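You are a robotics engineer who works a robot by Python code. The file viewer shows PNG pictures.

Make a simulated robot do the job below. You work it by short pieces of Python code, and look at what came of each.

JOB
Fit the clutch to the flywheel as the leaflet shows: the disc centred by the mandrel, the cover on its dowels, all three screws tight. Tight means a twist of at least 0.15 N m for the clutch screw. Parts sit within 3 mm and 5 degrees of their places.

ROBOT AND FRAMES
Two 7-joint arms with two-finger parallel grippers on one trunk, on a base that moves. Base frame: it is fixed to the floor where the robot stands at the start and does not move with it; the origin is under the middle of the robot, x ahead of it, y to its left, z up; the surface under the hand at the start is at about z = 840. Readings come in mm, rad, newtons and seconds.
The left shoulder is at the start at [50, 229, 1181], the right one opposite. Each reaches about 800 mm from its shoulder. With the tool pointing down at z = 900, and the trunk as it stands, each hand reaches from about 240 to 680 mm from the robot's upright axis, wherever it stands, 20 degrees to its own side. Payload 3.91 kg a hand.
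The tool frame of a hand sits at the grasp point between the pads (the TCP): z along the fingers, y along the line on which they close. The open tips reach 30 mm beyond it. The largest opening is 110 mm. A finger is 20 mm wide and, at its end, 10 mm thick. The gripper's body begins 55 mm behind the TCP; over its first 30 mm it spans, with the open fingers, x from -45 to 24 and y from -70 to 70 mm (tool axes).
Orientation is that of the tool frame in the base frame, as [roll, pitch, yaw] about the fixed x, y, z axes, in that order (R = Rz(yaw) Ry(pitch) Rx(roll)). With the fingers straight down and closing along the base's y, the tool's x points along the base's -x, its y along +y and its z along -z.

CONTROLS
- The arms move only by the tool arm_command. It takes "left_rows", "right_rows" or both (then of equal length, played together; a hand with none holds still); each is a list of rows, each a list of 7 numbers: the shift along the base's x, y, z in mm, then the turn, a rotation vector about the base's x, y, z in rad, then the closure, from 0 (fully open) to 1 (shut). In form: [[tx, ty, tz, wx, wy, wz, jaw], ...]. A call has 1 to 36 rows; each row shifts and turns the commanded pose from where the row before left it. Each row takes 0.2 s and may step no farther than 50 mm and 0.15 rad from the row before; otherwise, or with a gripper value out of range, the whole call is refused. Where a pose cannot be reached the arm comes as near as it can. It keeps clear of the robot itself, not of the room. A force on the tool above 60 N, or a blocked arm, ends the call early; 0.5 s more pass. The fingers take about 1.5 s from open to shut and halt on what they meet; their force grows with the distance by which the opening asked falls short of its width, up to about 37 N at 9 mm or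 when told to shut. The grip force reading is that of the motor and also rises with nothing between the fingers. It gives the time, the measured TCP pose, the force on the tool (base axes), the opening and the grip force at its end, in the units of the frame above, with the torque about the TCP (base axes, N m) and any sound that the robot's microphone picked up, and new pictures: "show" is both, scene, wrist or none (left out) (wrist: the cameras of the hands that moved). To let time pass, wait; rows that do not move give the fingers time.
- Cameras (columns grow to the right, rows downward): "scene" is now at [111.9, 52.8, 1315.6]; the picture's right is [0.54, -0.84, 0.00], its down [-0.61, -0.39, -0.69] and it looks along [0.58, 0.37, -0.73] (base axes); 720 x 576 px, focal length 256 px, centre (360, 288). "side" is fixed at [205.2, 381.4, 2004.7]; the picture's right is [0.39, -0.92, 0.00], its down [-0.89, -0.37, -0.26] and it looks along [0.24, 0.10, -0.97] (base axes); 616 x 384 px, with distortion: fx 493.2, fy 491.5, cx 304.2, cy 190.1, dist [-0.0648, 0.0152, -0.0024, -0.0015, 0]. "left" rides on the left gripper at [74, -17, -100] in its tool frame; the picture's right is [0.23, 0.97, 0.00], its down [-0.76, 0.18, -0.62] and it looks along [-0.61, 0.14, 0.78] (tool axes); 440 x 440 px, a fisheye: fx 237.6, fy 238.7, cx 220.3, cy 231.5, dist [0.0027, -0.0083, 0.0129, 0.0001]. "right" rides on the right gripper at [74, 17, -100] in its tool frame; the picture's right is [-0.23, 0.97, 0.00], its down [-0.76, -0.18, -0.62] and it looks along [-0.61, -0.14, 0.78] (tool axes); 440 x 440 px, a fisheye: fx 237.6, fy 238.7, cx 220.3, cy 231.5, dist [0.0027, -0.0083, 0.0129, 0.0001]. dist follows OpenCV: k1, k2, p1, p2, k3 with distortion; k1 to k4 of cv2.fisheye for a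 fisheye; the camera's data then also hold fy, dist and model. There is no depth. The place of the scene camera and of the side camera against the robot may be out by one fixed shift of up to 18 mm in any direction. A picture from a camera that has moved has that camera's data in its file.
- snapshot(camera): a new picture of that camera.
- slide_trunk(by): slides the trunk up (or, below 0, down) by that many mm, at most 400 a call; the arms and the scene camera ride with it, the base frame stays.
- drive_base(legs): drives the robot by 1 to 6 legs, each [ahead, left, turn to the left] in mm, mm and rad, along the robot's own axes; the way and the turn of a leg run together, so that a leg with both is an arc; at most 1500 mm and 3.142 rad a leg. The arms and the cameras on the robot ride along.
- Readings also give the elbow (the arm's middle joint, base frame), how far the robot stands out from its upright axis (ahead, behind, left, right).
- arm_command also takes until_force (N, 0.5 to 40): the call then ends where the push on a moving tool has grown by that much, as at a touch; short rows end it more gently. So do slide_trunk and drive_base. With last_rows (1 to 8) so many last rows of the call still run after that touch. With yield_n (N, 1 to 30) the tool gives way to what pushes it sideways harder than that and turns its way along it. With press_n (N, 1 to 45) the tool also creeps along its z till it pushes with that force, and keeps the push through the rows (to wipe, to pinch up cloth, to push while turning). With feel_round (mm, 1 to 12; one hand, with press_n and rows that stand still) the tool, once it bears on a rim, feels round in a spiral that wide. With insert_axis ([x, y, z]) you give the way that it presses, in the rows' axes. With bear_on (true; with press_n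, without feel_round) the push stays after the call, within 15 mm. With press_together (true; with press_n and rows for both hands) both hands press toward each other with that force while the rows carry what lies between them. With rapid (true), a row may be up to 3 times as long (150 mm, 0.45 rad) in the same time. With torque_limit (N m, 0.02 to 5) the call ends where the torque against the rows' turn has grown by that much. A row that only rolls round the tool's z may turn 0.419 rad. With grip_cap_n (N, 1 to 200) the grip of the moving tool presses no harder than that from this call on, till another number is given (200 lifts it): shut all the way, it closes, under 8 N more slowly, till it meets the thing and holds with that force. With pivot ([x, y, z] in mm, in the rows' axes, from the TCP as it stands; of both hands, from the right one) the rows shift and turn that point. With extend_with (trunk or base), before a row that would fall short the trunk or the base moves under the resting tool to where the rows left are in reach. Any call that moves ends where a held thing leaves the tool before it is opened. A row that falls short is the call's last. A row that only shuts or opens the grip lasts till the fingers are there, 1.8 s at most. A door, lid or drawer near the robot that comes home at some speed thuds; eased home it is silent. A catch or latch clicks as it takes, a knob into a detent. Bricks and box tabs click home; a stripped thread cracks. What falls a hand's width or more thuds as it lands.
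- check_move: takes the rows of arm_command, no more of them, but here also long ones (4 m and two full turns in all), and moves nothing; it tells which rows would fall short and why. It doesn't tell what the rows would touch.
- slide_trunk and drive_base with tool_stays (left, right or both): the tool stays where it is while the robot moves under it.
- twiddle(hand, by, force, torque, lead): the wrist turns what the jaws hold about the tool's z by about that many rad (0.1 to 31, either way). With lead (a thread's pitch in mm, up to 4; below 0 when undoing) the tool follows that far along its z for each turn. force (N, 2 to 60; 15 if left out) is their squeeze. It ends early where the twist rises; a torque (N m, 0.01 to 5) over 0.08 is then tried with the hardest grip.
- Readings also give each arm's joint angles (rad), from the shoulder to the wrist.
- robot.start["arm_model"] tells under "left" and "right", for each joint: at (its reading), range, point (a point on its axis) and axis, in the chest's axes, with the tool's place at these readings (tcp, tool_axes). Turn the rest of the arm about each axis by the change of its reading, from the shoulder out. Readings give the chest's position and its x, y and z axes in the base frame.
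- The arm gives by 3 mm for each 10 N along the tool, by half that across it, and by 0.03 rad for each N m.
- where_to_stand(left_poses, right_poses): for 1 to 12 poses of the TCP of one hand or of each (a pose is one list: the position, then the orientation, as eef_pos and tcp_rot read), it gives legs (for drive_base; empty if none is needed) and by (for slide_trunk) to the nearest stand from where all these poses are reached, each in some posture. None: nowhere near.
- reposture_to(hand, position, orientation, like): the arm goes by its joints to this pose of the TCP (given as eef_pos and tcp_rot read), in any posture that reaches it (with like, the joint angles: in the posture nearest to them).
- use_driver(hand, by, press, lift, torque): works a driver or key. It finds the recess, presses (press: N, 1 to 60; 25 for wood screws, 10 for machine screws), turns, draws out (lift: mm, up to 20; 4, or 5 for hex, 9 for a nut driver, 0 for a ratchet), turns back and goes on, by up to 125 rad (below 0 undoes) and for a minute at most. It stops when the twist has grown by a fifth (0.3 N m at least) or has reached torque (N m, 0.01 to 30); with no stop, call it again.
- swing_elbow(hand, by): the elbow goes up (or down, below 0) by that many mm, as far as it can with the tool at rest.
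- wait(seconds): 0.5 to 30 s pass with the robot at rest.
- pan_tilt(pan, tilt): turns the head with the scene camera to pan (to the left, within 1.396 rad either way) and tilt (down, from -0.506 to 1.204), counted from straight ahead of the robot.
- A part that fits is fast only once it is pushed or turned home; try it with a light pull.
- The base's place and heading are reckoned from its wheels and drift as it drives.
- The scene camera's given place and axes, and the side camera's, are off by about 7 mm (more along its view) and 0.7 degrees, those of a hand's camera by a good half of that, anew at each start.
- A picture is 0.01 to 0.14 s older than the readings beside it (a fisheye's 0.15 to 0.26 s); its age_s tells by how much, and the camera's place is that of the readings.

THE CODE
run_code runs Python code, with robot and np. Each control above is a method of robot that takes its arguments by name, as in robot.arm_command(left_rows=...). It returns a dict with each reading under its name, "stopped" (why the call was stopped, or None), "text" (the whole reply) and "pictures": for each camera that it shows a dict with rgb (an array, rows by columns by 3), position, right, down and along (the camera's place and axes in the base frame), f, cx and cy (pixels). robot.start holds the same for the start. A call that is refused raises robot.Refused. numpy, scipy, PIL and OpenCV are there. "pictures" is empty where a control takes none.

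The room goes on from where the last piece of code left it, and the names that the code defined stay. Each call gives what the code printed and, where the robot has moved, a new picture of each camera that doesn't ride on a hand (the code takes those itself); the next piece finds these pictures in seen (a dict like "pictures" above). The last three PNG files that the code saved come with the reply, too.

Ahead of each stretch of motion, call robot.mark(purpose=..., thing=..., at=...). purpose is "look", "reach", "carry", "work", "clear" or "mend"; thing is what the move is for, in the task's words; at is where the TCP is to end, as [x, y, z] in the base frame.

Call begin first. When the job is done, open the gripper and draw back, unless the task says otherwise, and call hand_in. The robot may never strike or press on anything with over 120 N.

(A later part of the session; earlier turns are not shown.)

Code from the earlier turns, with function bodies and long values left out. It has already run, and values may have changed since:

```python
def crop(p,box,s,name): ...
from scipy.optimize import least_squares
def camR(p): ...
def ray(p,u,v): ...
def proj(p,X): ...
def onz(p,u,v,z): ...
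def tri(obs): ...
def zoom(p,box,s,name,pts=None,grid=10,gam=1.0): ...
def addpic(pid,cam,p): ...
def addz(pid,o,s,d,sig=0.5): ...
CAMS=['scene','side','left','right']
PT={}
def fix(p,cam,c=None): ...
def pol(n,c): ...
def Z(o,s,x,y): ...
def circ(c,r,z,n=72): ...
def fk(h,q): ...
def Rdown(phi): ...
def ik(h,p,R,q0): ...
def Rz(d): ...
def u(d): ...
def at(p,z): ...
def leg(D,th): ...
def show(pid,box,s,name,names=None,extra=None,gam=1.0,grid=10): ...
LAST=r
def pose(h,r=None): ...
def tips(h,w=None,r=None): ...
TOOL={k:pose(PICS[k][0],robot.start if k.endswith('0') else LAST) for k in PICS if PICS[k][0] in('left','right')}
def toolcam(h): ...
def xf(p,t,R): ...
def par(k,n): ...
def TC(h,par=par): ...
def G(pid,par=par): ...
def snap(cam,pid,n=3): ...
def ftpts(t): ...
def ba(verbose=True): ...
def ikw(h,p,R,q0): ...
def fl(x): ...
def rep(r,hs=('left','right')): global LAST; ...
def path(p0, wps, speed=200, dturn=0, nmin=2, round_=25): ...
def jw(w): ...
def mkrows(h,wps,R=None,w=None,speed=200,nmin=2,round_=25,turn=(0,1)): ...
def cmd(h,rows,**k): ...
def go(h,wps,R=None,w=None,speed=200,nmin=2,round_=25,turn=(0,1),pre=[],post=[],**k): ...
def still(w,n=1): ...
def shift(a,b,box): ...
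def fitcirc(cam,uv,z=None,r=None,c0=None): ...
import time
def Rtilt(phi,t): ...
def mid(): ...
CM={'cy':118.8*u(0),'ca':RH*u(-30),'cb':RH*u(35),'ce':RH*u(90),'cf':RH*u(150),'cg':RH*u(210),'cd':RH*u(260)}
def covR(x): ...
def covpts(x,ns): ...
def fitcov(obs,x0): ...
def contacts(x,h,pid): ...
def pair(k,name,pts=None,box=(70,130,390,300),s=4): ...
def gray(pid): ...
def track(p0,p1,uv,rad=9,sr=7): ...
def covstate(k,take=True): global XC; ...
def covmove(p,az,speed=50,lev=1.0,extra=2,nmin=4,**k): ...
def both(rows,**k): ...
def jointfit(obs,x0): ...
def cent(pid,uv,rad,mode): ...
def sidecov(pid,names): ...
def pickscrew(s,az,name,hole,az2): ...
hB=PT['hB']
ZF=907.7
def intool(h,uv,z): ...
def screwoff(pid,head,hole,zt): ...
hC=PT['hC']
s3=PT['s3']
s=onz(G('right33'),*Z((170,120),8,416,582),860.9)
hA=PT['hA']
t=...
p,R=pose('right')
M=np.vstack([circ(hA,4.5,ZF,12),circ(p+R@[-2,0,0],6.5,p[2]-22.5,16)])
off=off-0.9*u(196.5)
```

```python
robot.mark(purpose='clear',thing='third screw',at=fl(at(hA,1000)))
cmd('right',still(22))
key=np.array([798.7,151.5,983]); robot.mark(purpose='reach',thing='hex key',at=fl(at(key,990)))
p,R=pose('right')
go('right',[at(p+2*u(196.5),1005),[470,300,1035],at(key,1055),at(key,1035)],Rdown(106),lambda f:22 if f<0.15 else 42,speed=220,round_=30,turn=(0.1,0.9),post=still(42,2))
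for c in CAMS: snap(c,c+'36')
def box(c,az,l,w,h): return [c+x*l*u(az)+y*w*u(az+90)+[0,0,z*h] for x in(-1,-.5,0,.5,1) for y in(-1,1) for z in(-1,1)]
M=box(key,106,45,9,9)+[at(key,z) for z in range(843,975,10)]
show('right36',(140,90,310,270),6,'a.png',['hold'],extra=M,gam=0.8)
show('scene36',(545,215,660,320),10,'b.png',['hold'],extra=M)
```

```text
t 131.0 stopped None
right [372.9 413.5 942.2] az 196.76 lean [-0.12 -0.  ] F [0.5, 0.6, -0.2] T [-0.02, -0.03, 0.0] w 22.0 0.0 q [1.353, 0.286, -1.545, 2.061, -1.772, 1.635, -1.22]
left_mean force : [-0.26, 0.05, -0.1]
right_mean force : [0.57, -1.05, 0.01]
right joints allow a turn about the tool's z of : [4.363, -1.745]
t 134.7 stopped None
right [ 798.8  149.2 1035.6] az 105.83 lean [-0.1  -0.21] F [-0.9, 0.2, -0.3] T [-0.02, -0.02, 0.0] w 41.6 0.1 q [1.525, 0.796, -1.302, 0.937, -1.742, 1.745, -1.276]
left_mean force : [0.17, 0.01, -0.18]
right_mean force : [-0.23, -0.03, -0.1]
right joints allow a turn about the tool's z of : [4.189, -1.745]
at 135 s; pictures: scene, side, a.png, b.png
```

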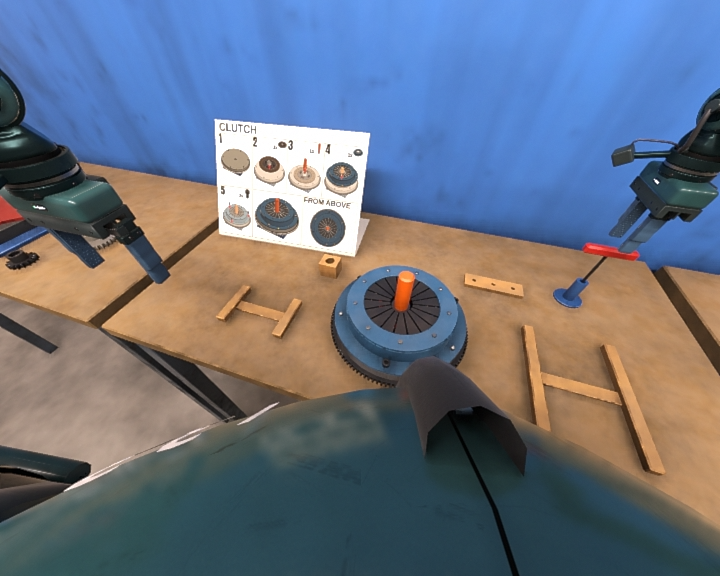

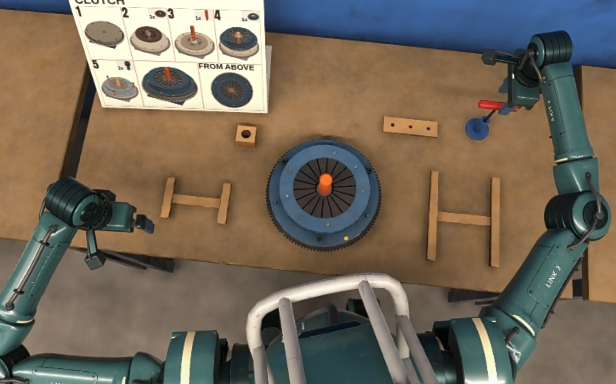

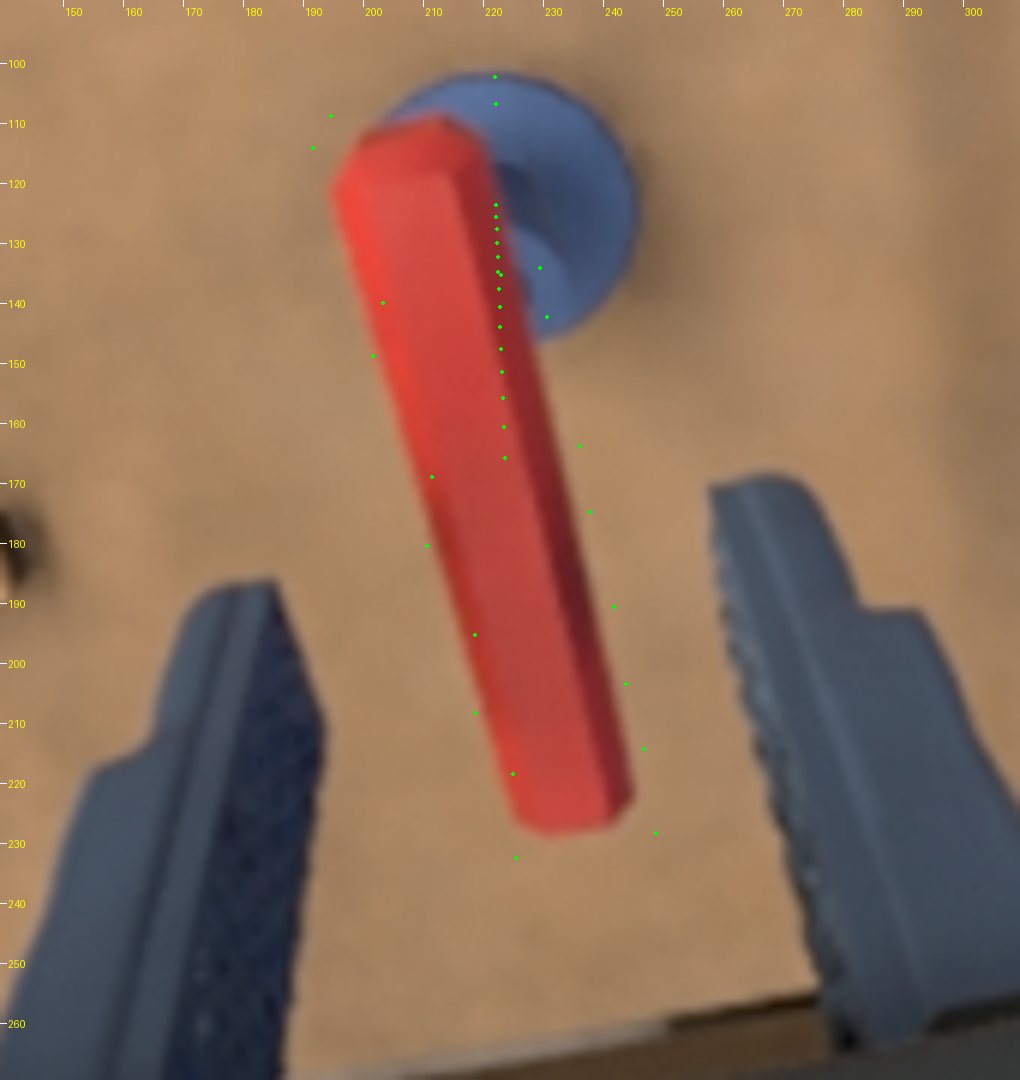

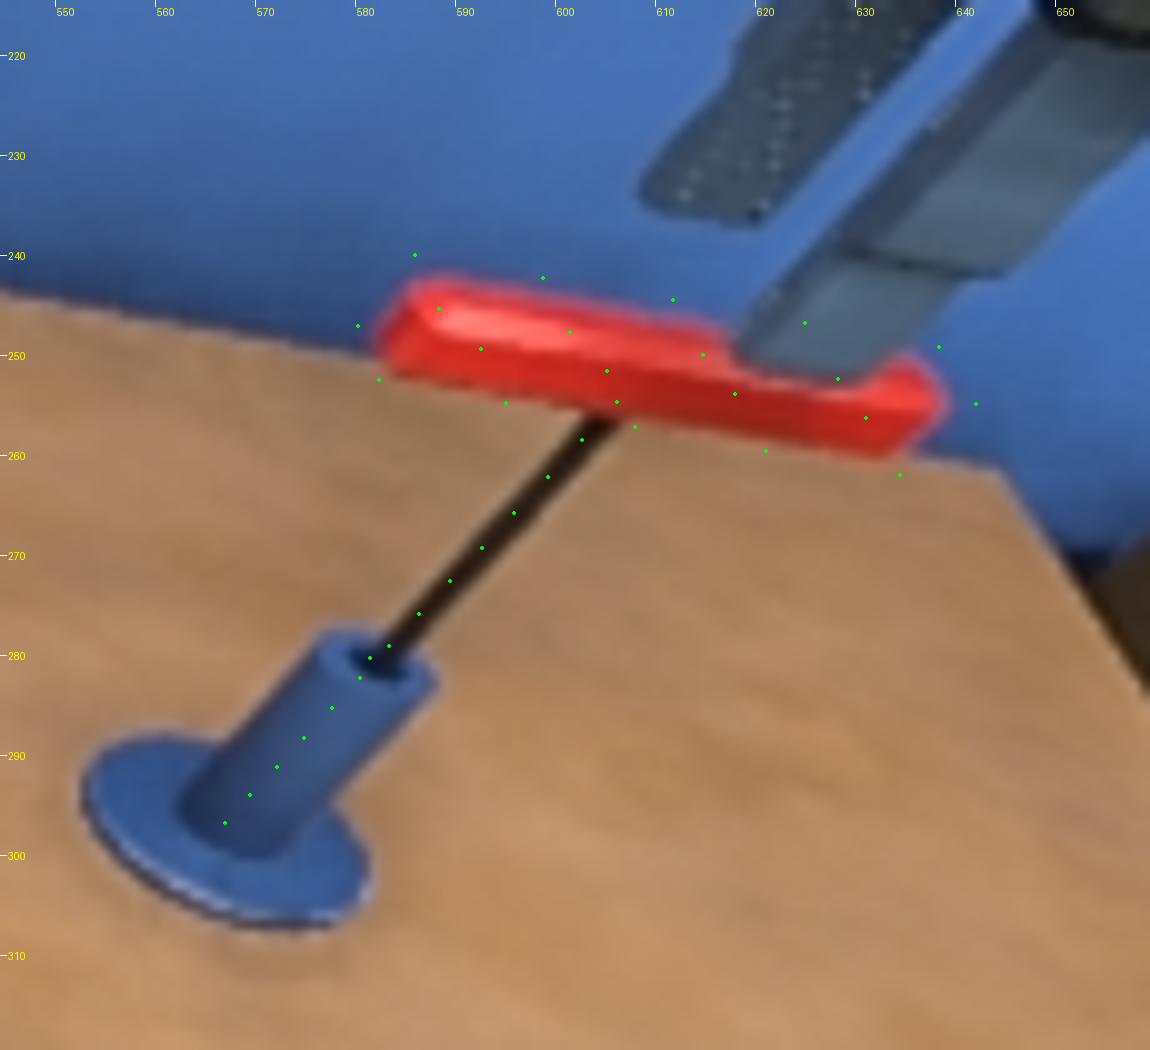

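```python
c4=[onz(G('right36'),*Z((140,90),6,*a),990.5) for a in[(358,182),(452,170),(548,838),(612,825)]]
kc=np.mean(c4,0); d=c4[0]+c4[1]-c4[2]-c4[3]; kaz=np.degrees(np.arctan2(d[1],d[0])); print(kc,kaz,np.linalg.norm(d)/2)
go('right',[at(kc,1015),at(kc,989)],Rdown(kaz),30,speed=70,post=still(30,2))
snap('right','right37'); snap('scene','scene37')
p,R=pose('right')
show('right37',(150,105,310,285),6,'a.png',extra=c4,gam=0.8)
show('scene37',(545,215,660,320),10,'b.png',extra=[p+R@[0,0,z] for z in range(0,150,10)]+list(tips('right')))
```

```text
[798.42 149.29 990.5 ] 106.56801958766098 83.50335102401655
t 136.4 stopped None
right [796.9 151.6 988. ] az 106.28 lean [ 0.02 -0.17] F [0.5, -0.4, 0.5] T [0.0, 0.03, -0.03] w 30.0 0.2 q [1.44, 0.803, -1.311, 0.953, -1.745, 1.655, -1.276]
left_mean force : [0.0, -0.28, -0.16]
right_mean force : [-0.35, 0.01, -0.29]
right joints allow a turn about the tool's z of : [4.189, -1.571]
at 136 s; pictures: scene, side, a.png, b.png
```

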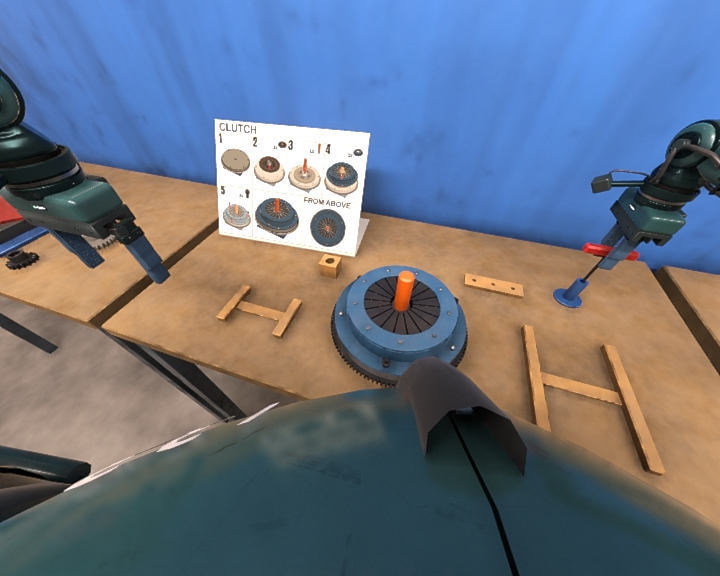

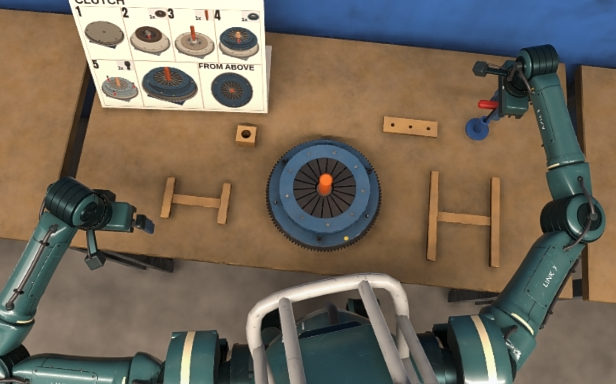

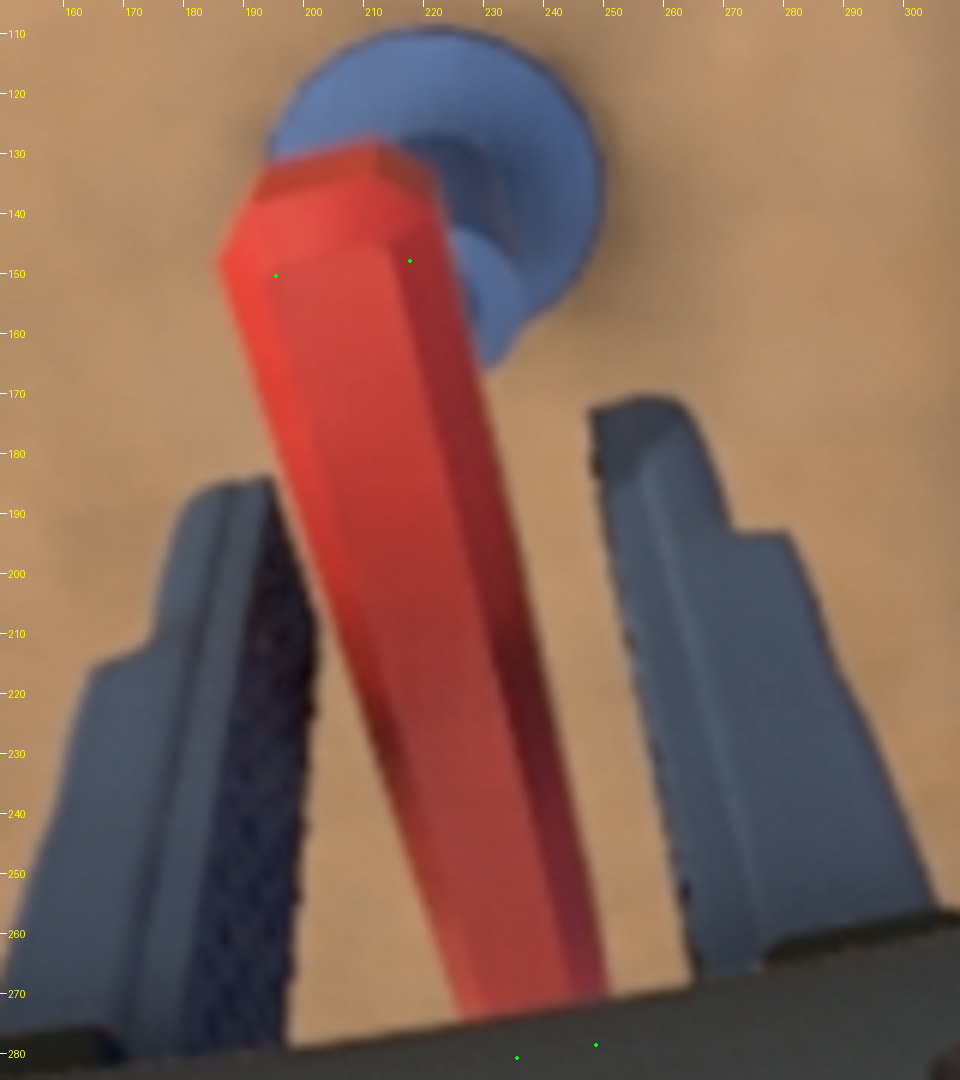

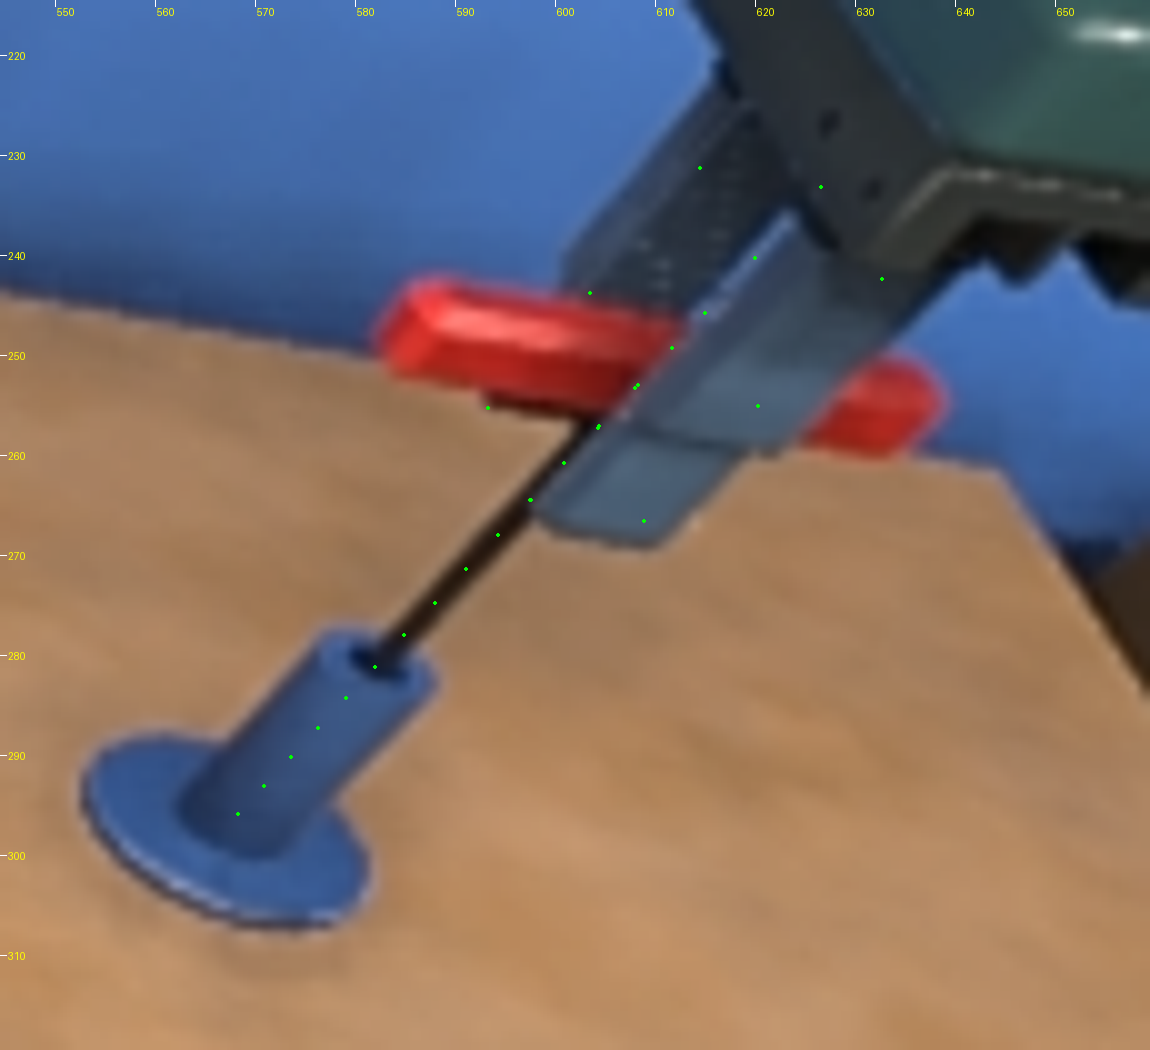

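```python
for z in(-3.5,-2.5,-1.5):
    a=np.mean([intool('right',Z((150,105),6,*q),z) for q in[(264,259),(390,243)]],0); b=np.mean([intool('right',Z((150,105),6,*q),z) for q in[(492,1018),(575,1004)]],0)
    c=np.array([intool('right',Z((140,90),6,*q),z+47.6) for q in[(358,182),(452,170),(548,838),(612,825)]]); L_=(c[0,0]+c[1,0]-c[2,0]-c[3,0])/2
    print(z,a,b,L_,a[0]-L_/2,c.mean(0))
# holder's base circle
print(fitcirc(TC('right'),[Z((150,105),6,*q) for q in[(268,160),(300,85),(360,42),(440,26),(520,46),(580,100),(605,180),(585,262),(535,322)]],z=143,c0=[0,0,28]))
print(fitcirc(TC('right'),[Z((150,105),6,*q) for q in[(455,228),(495,243),(522,275),(530,310),(515,352),(490,374)]],z=89.7,c0=[0,0,11]))
def fkw(h,r=None):
    r=r or LAST; p,R,_=fk(h,r[h+'_joint angles']); C=np.array(r['chest axes']).T; return r['chest position']+C@p
print(fkw('right'),pose('right')[0],LAST['chest position'])
```

```text
-3.5 [40.86 -0.01 -3.5 ] [-36.26  -0.06  -3.5 ] 82.78017875516352 -0.5348252818776587 [ 0.86 -0.13 44.1 ]
-2.5 [40.54 -0.15 -2.5 ] [-37.41  -0.2   -2.5 ] 83.37370074311995 -1.1454521762662964 [ 0.36 -0.23 45.1 ]
-1.5 [40.23 -0.29 -1.5 ] [-38.56  -0.34  -1.5 ] 83.96722273107639 -1.7560790706549483 [-0.13 -0.32 46.1 ]
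(array([ 0.85, -0.06, 29.28]), np.float64(0.2932606273263871))
(array([-0.33,  0.25, 11.84]), np.float64(0.037260343975187626))
[796.49 150.96 988.87] [796.9 151.6 988. ] [94.9, 279.8, 1182.7]
at 136 s; pictures: none, as the robot has not moved
```

```python
cmd('right',[fl(-0.5*u(106))+[0,0,0,jw(24)]]+still(0,3))
KEY0=pose('right'); KEYQ=LAST['right_joint angles']; snap('right','right38')
robot.mark(purpose='carry',thing='hex key',at=fl(at(hB,1070)))
cmd('right',[[0,0,z,0,0,0,1] for z in(3,6,9,12,12,12,12,8)])
if LAST['stopped'] is None and LAST['right_force'][2]>-3:
    p,R=pose('right')
    go('right',[at(p,1110),at(hB+6*u(316),1110),at(hB,1082)],Rdown(190),0,speed=140,round_=30,turn=(0.15,0.92),post=still(0,2))
for c in CAMS: snap(c,c+'39')
p,R=pose('right')
M=[p+R@[0,0,z] for z in range(5,150,10)]+list(tips('right'))+list(circ(hB,6.5,919,12))
QN=['q%d'%i for i in range(1,10)]
show('right39',(100,20,380,285),4,'a.png',QN,extra=M,gam=0.8)
show('scene39',(420,180,530,320),8,'b.png',QN,extra=M)
show('left39',(0,60,200,300),5,'c.png',QN,extra=M,gam=0.8)
```

```text
t 137.8 stopped None
right [798.9 150.  988.5] az 106.86 lean [ 0.02 -0.17] F [0.2, -0.5, -0.7] T [-0.01, 0.01, 0.01] w 15.4 36.4 q [1.442, 0.803, -1.311, 0.949, -1.745, 1.655, -1.288]
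left_mean force : [-0.12, -0.16, 0.04]
right_mean force : [-0.28, 0.05, -0.14]
right joints allow a turn about the tool's z of : [4.189, -1.571]
t 139.7 stopped None
right [ 796.7  149.4 1063.9] az 106.86 lean [ 0.02 -0.17] F [0.6, 0.0, -1.4] T [-0.02, 0.0, 0.03] w 15.4 37.0 q [1.58, 0.78, -1.297, 0.913, -1.744, 1.799, -1.304]
right joints allow a turn about the tool's z of : [4.363, -1.571]
t 143.4 stopped None
right [ 565.4  367.2 1080.5] az 189.83 lean [-0.04  0.26] F [0.0, -0.2, -1.1] T [0.03, 0.02, 0.0] w 15.4 37.3 q [1.703, 0.585, -1.466, 1.695, -1.436, 1.73, -1.738]
left_mean force : [0.4, 0.1, -0.18]
right_mean force : [-0.04, 0.71, -0.63]
right joints allow a turn about the tool's z of : [4.712, -1.222]
at 143 s; pictures: scene, side, a.png, b.png, c.png
```

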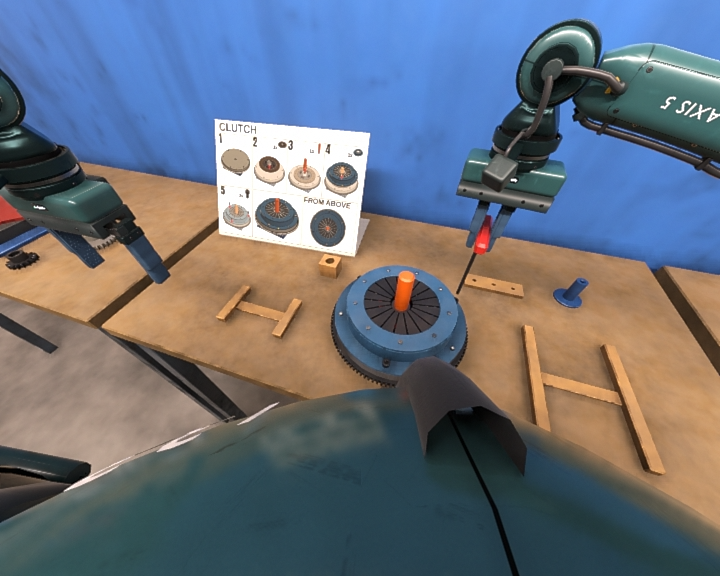

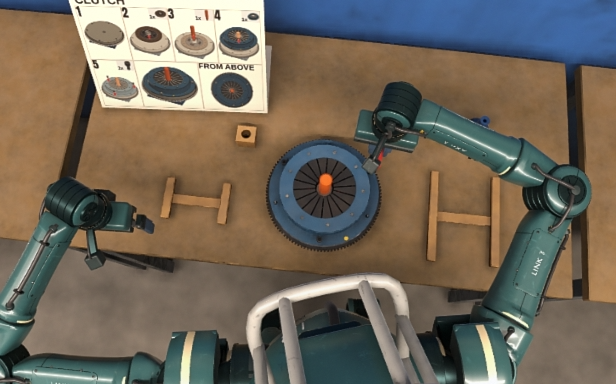

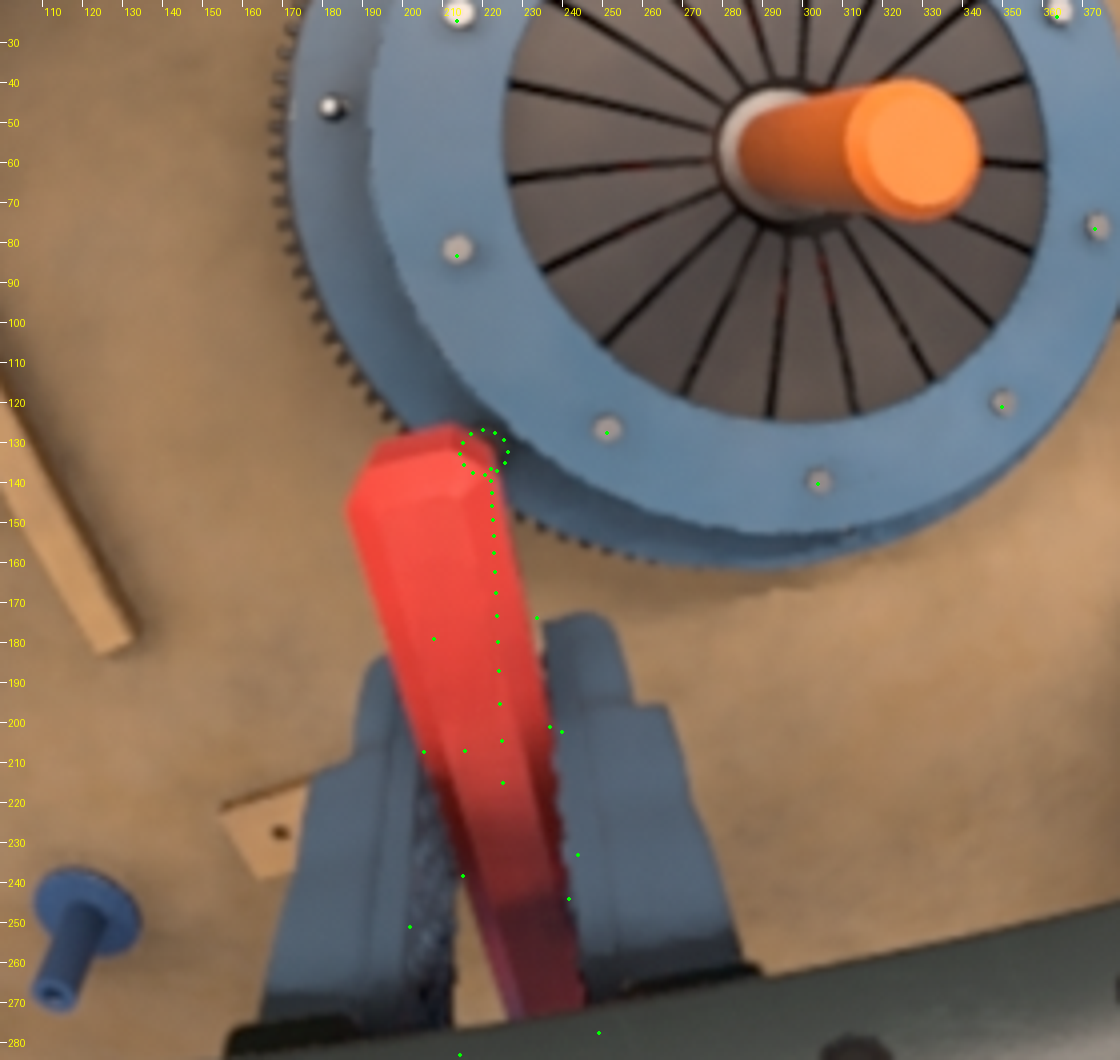

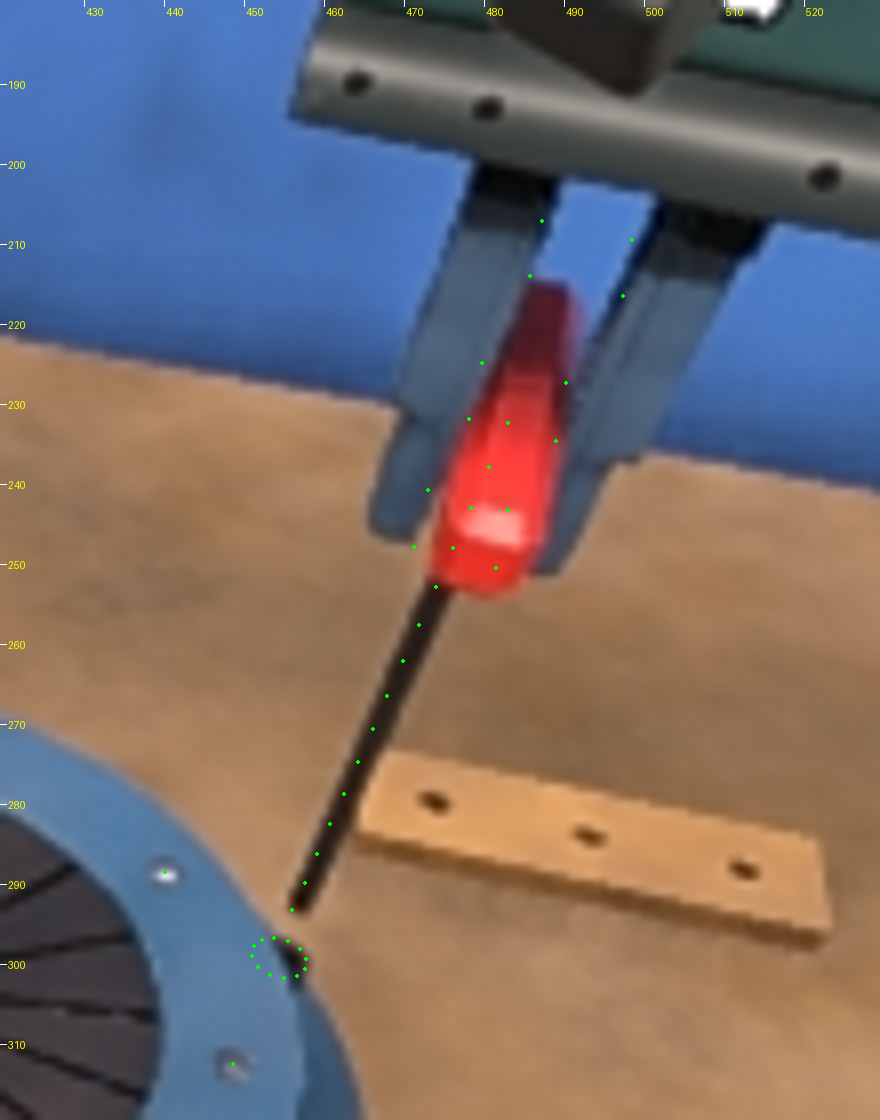

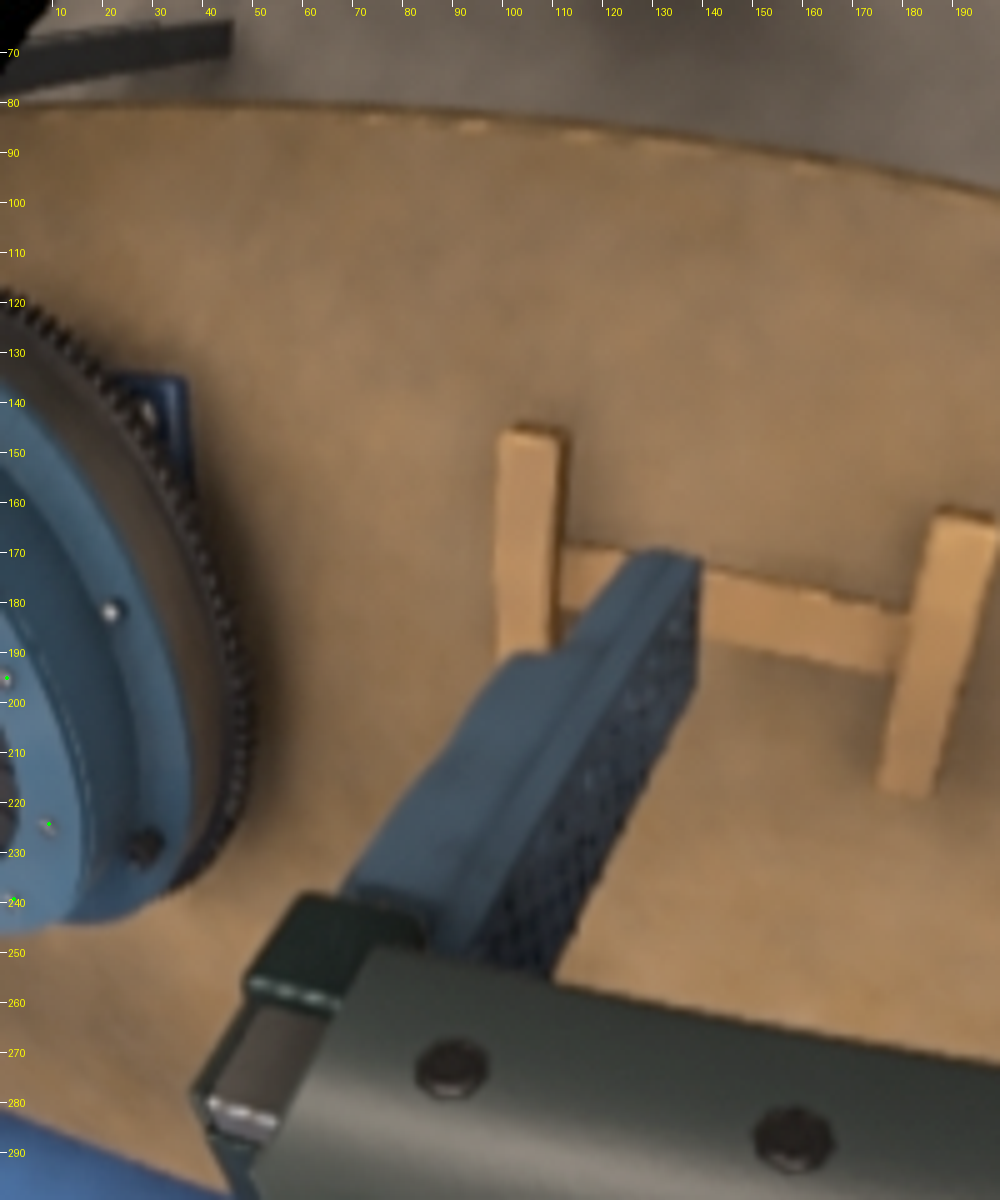

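```python
TIP=np.array([0,0,143.])
XF=np.r_[PT['fc'][:2],ZF,0,0,226.5]
def locate(pid,o,s,d,hole):
    def f(x): return np.r_[((proj(G(pid),covpts(x,list(d)))-[Z(o,s,*v) for v in d.values()])/0.3).ravel(),x[3:5]/0.15,(x[2]-ZF)/1.0]
    r=least_squares(f,XF); x=r.x; H=x[:3]+covR(x)@(CM[hole]+[0,0,11]); t,R=TOOL[pid]; tip=t+R@TIP
    print('cover',x,np.sqrt(np.mean(r.fun**2)),'head',H,'tip',tip,'off',H-tip); return H-tip
off=locate('right39',(100,20),4,dict(r5=(458,12),r6=(457,249),r7=(608,429),r8=(819,481),r9=(1004,403),r1=(1098,226),r2=(1059,11)),'ce')
print(shift('right38','right39',(188,128,222,162)))
```

```text
cover [483.27 444.22 907.11  -0.01   0.03 226.32] 0.4524898429838556 head [564.77 366.38 918.09] tip [565.29 367.85 937.5 ] off [ -0.51  -1.47 -19.41]
[ 0.58 -0.05]
at 143 s; pictures: none, as the robot has not moved
```

```python
def over(off,gap=6):
    d=off+[0,0,gap]; cmd('right',[fl(d*w)+[0,0,0,1] for w in(.3,.35,.25,.1)])
over(off)
robot.mark(purpose='work',thing='first screw',at=fl(at(hB,1056)))
r=robot.use_driver(hand='right',by=30,press=10,lift=5,torque=0.35); rep(r,['right']); print(r['text'][-700:])
time.sleep(0.4)
for c in CAMS: snap(c,c+'40')
p,R=pose('right')
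M=[p+R@[0,0,z] for z in range(3,150,10)]+list(circ(hB,6.5,915.7,12))
show('right40',(100,20,380,285),4,'a.png',QN,extra=M,gam=0.8)
show('scene40',(420,180,530,320),8,'b.png',QN,extra=M)
```

```text
t 144.4 stopped None
right [ 566.8  365.8 1068.9] az 189.72 lean [-0.16  0.24] F [0.6, -0.4, -1.2] T [-0.03, 0.0, 0.01] w 15.4 37.4 q [1.681, 0.593, -1.477, 1.712, -1.457, 1.709, -1.733]
right joints allow a turn about the tool's z of : [4.712, -1.222]
t 200.4 stopped None
right [ 563.7  364.6 1063.6] az 316.11 lean [-0.52  0.37] F [-0.2, 0.6, -0.8] T [0.02, 0.0, -0.02] w 15.4 37.0 q [1.58, 0.586, -1.36, 1.717, -1.522, 1.777, 2.353]
turned : 14.242
0.1
left_joint angles: [1.4, 1.525, -1.129, 2.101, 1.702, -1.81, 0.471]
left_elbow: [-63.8, 799.4, 1183.1]
right_eef_pos: [563.7, 364.6, 1063.6]
right_tcp_rot: [3.14, 0.011, -0.766]
right_force: [-0.2, 0.6, -0.8]
right_wrist_torque: [0.02, 0.0, -0.02]
right_width: 15.4
right_gripper_force: 37.0
right_joint angles: [1.58, 0.586, -1.36, 1.717, -1.522, 1.777, 2.353]
right_elbow: [550.6, 70.3, 1188.8]
trunk travel left (down, up): [-403.0, 100.0]
robot x, y, heading: [96.7, 277.0, 0.442]
stands out: [521.0, 295.0, 600.0, 450.0]
chest position: [95.8, 279.9, 1182.7]
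chest axes: [[0.9015, 0.4327, -0.0002], [-0.4327, 0.9015, 0.0], [0.0002, 0.0001, 1.0]]
head pan, tilt: [0.152, 0.812]
turned: 14.242
at 200 s; pictures: scene, side, a.png, b.png
```

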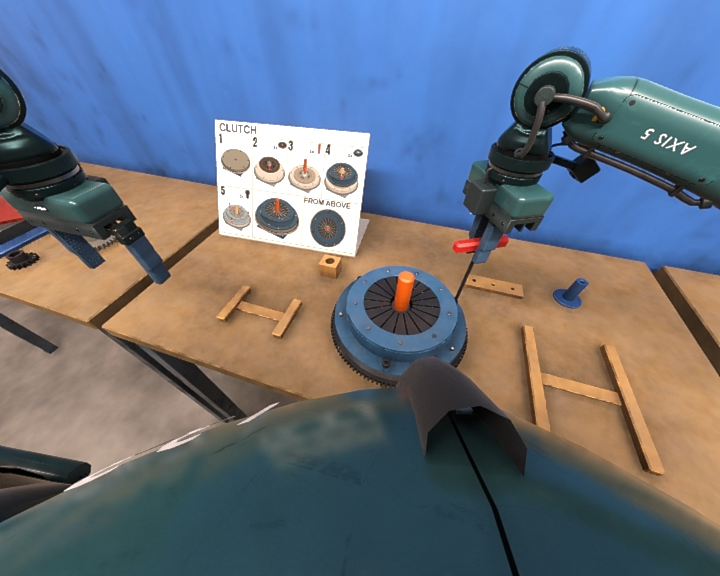

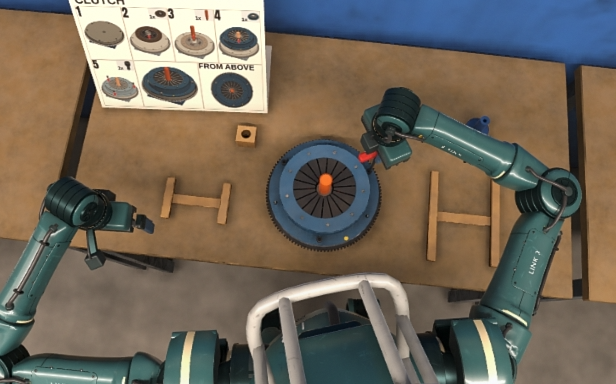

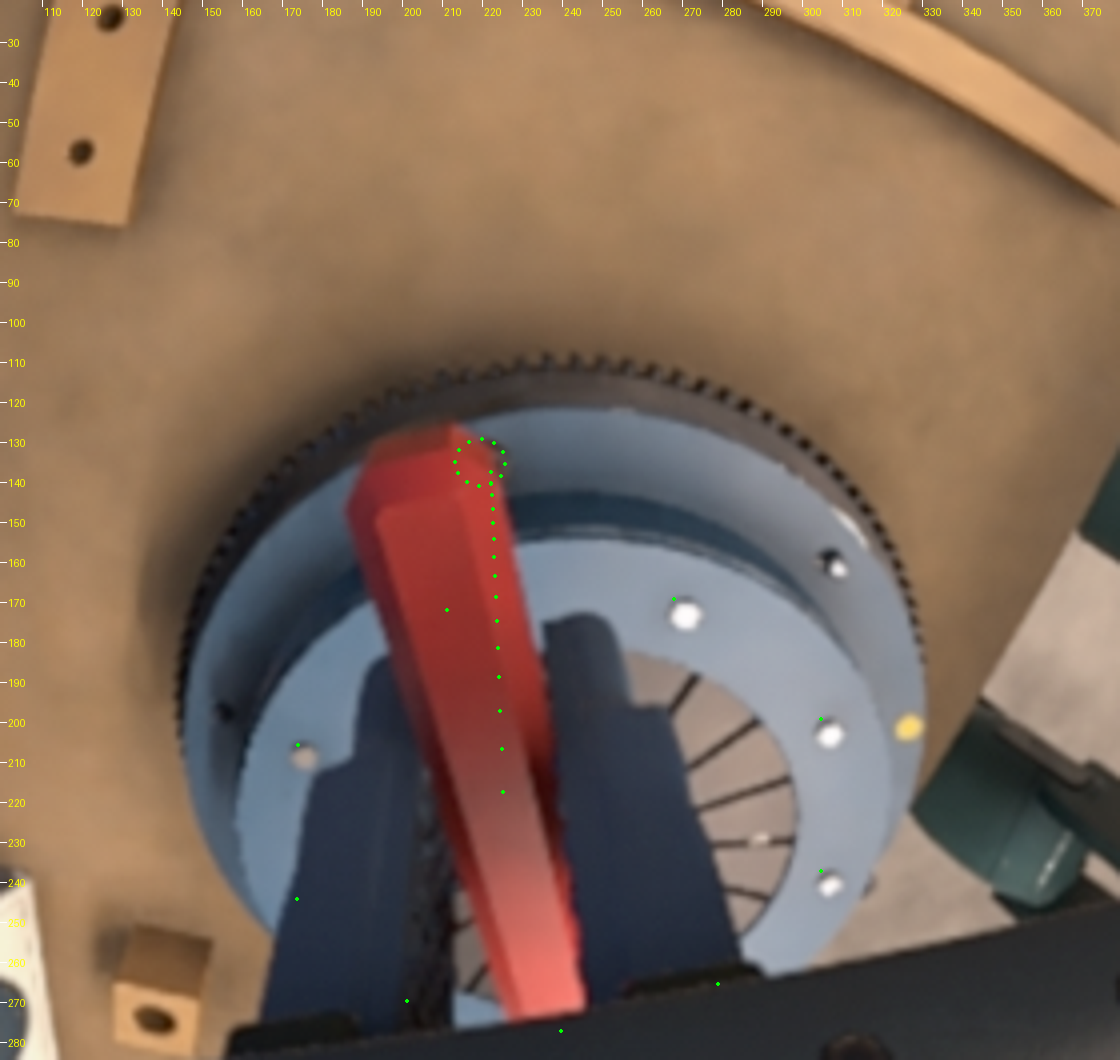

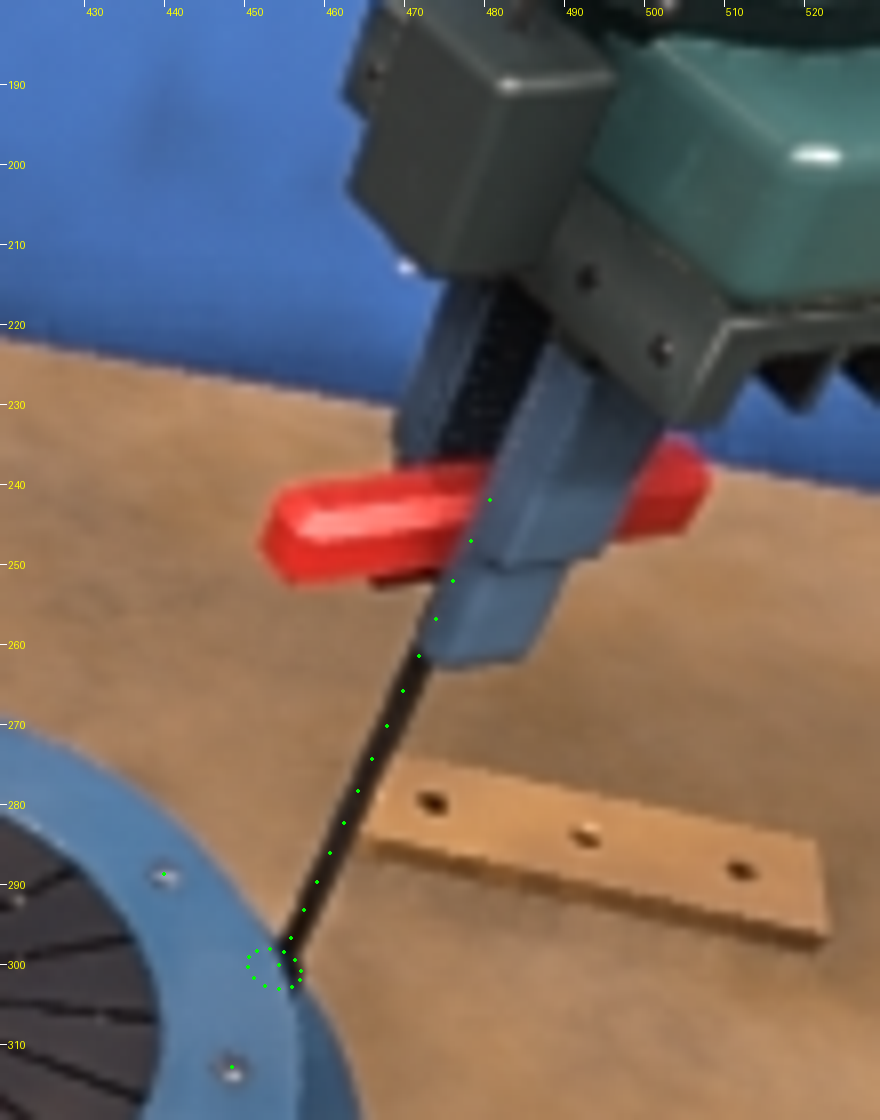

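```python
def upright(dz=1.5,d=(0,0)):
    p,R=pose('right'); rv=np.cross(R[:,2],[0,0,-1.]); sh=R@TIP-[0,0,-TIP[2]]
    return [fl(sh+[d[0],d[1],dz])+fl(rv)+[1]]
off=locate('right40',(100,20),4,dict(r8=(305,758),r6=(686,615),r5=(829,735),r4=(830,885),cy=(908,727)),'ce')
cmd('right',upright(1.0,off[:2]*0.7)+[[0,0,0,0,0,a,1] for a in [0.2]+[0.4]*8+[0.2]]+still(0,1))
time.sleep(0.3); snap('right','right41')
p,R=pose('right')
show('right41',(100,0,400,200),4,'a.png',QN,gam=0.8)
```

```text
cover [481.34 445.07 908.38   0.03  -0.04 226.38] 0.6810396086541779 head [562.92 367.32 919.39] tip [562.41 365.53 920.61] off [ 0.51  1.79 -1.21]
t 203.3 stopped None
right [ 564.2  366.3 1062.5] az 161.98 lean [0.17 0.16] F [-0.4, -0.6, -0.8] T [0.0, 0.0, 0.01] w 15.4 36.9 q [1.574, 0.578, -1.354, 1.721, -1.539, 1.785, -1.234]
right joints allow a turn about the tool's z of : [4.189, -1.745]
at 203 s; pictures: scene, side, a.png
```

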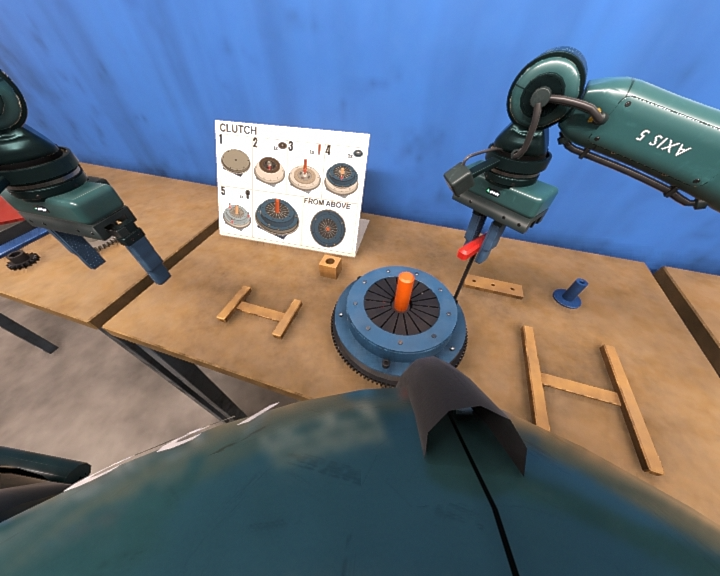

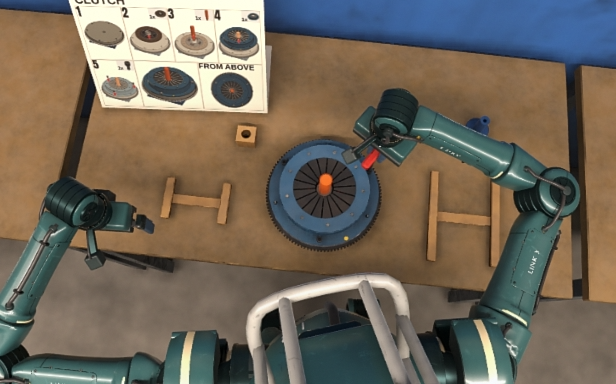

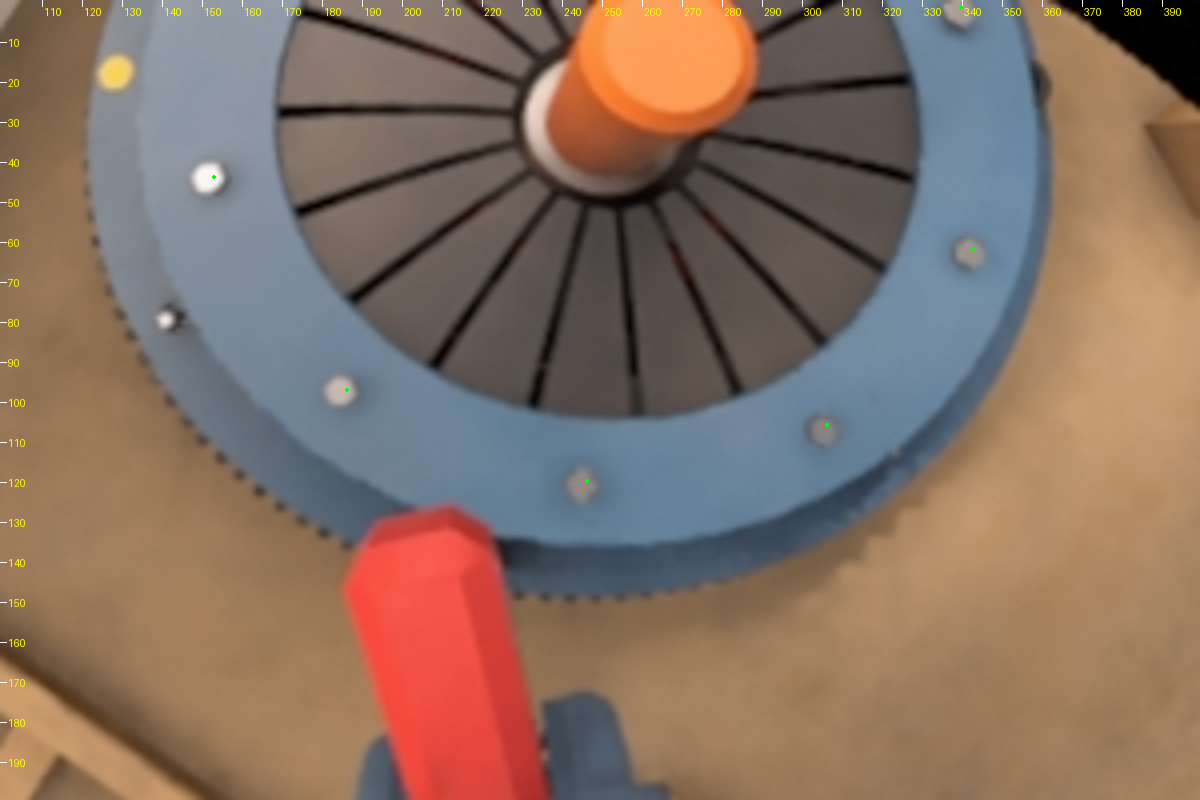

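```python
off=locate('right41',(100,0),4,dict(r5=(208,178),r6=(340,391),r7=(582,485),r8=(823,430),r9=(969,253),cy=(116,72)),'ce')
if np.linalg.norm(off[:2])>1.5: cmd('right',[[off[0],off[1],1,0,0,0,1]])
def drive(k,hole,by=30):
    r=robot.use_driver(hand='right',by=by,press=10,lift=5,torque=0.35); rep(r,['right']); print(r['text'][r['text'].index('head pan'):])
    time.sleep(0.4)
    for c in CAMS: snap(c,c+str(k))
    show('right%d'%k,(80,0,400,285),4,'a.png',QN,extra=circ(hole,6.5,915.7,12),gam=0.8)
drive(42,hB)
```

```text
cover [484.86 442.93 906.67   0.06  -0.05 226.2 ] 0.5131663534654236 head [566.19 364.91 917.66] tip [564.63 366.7  919.5 ] off [ 1.56 -1.79 -1.84]
t 204.0 stopped None
right [ 564.7  365.7 1063.9] az 162.38 lean [0.15 0.11] F [-0.7, 0.1, -0.1] T [-0.01, -0.01, 0.01] w 15.4 36.2 q [1.574, 0.581, -1.353, 1.721, -1.538, 1.787, -1.246]
right joints allow a turn about the tool's z of : [4.189, -1.745]
t 270.3 stopped None
right [ 563.2  364.6 1061. ] az 312.96 lean [-0.3   0.19] F [0.1, 0.1, 0.0] T [-0.04, -0.04, -0.02] w 15.4 37.0 q [1.581, 0.588, -1.379, 1.724, -1.525, 1.761, 2.412]
turned : 1.937
head pan, tilt: [0.152, 0.812]
turned: 1.937
at 270 s; pictures: scene, side, a.png
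```

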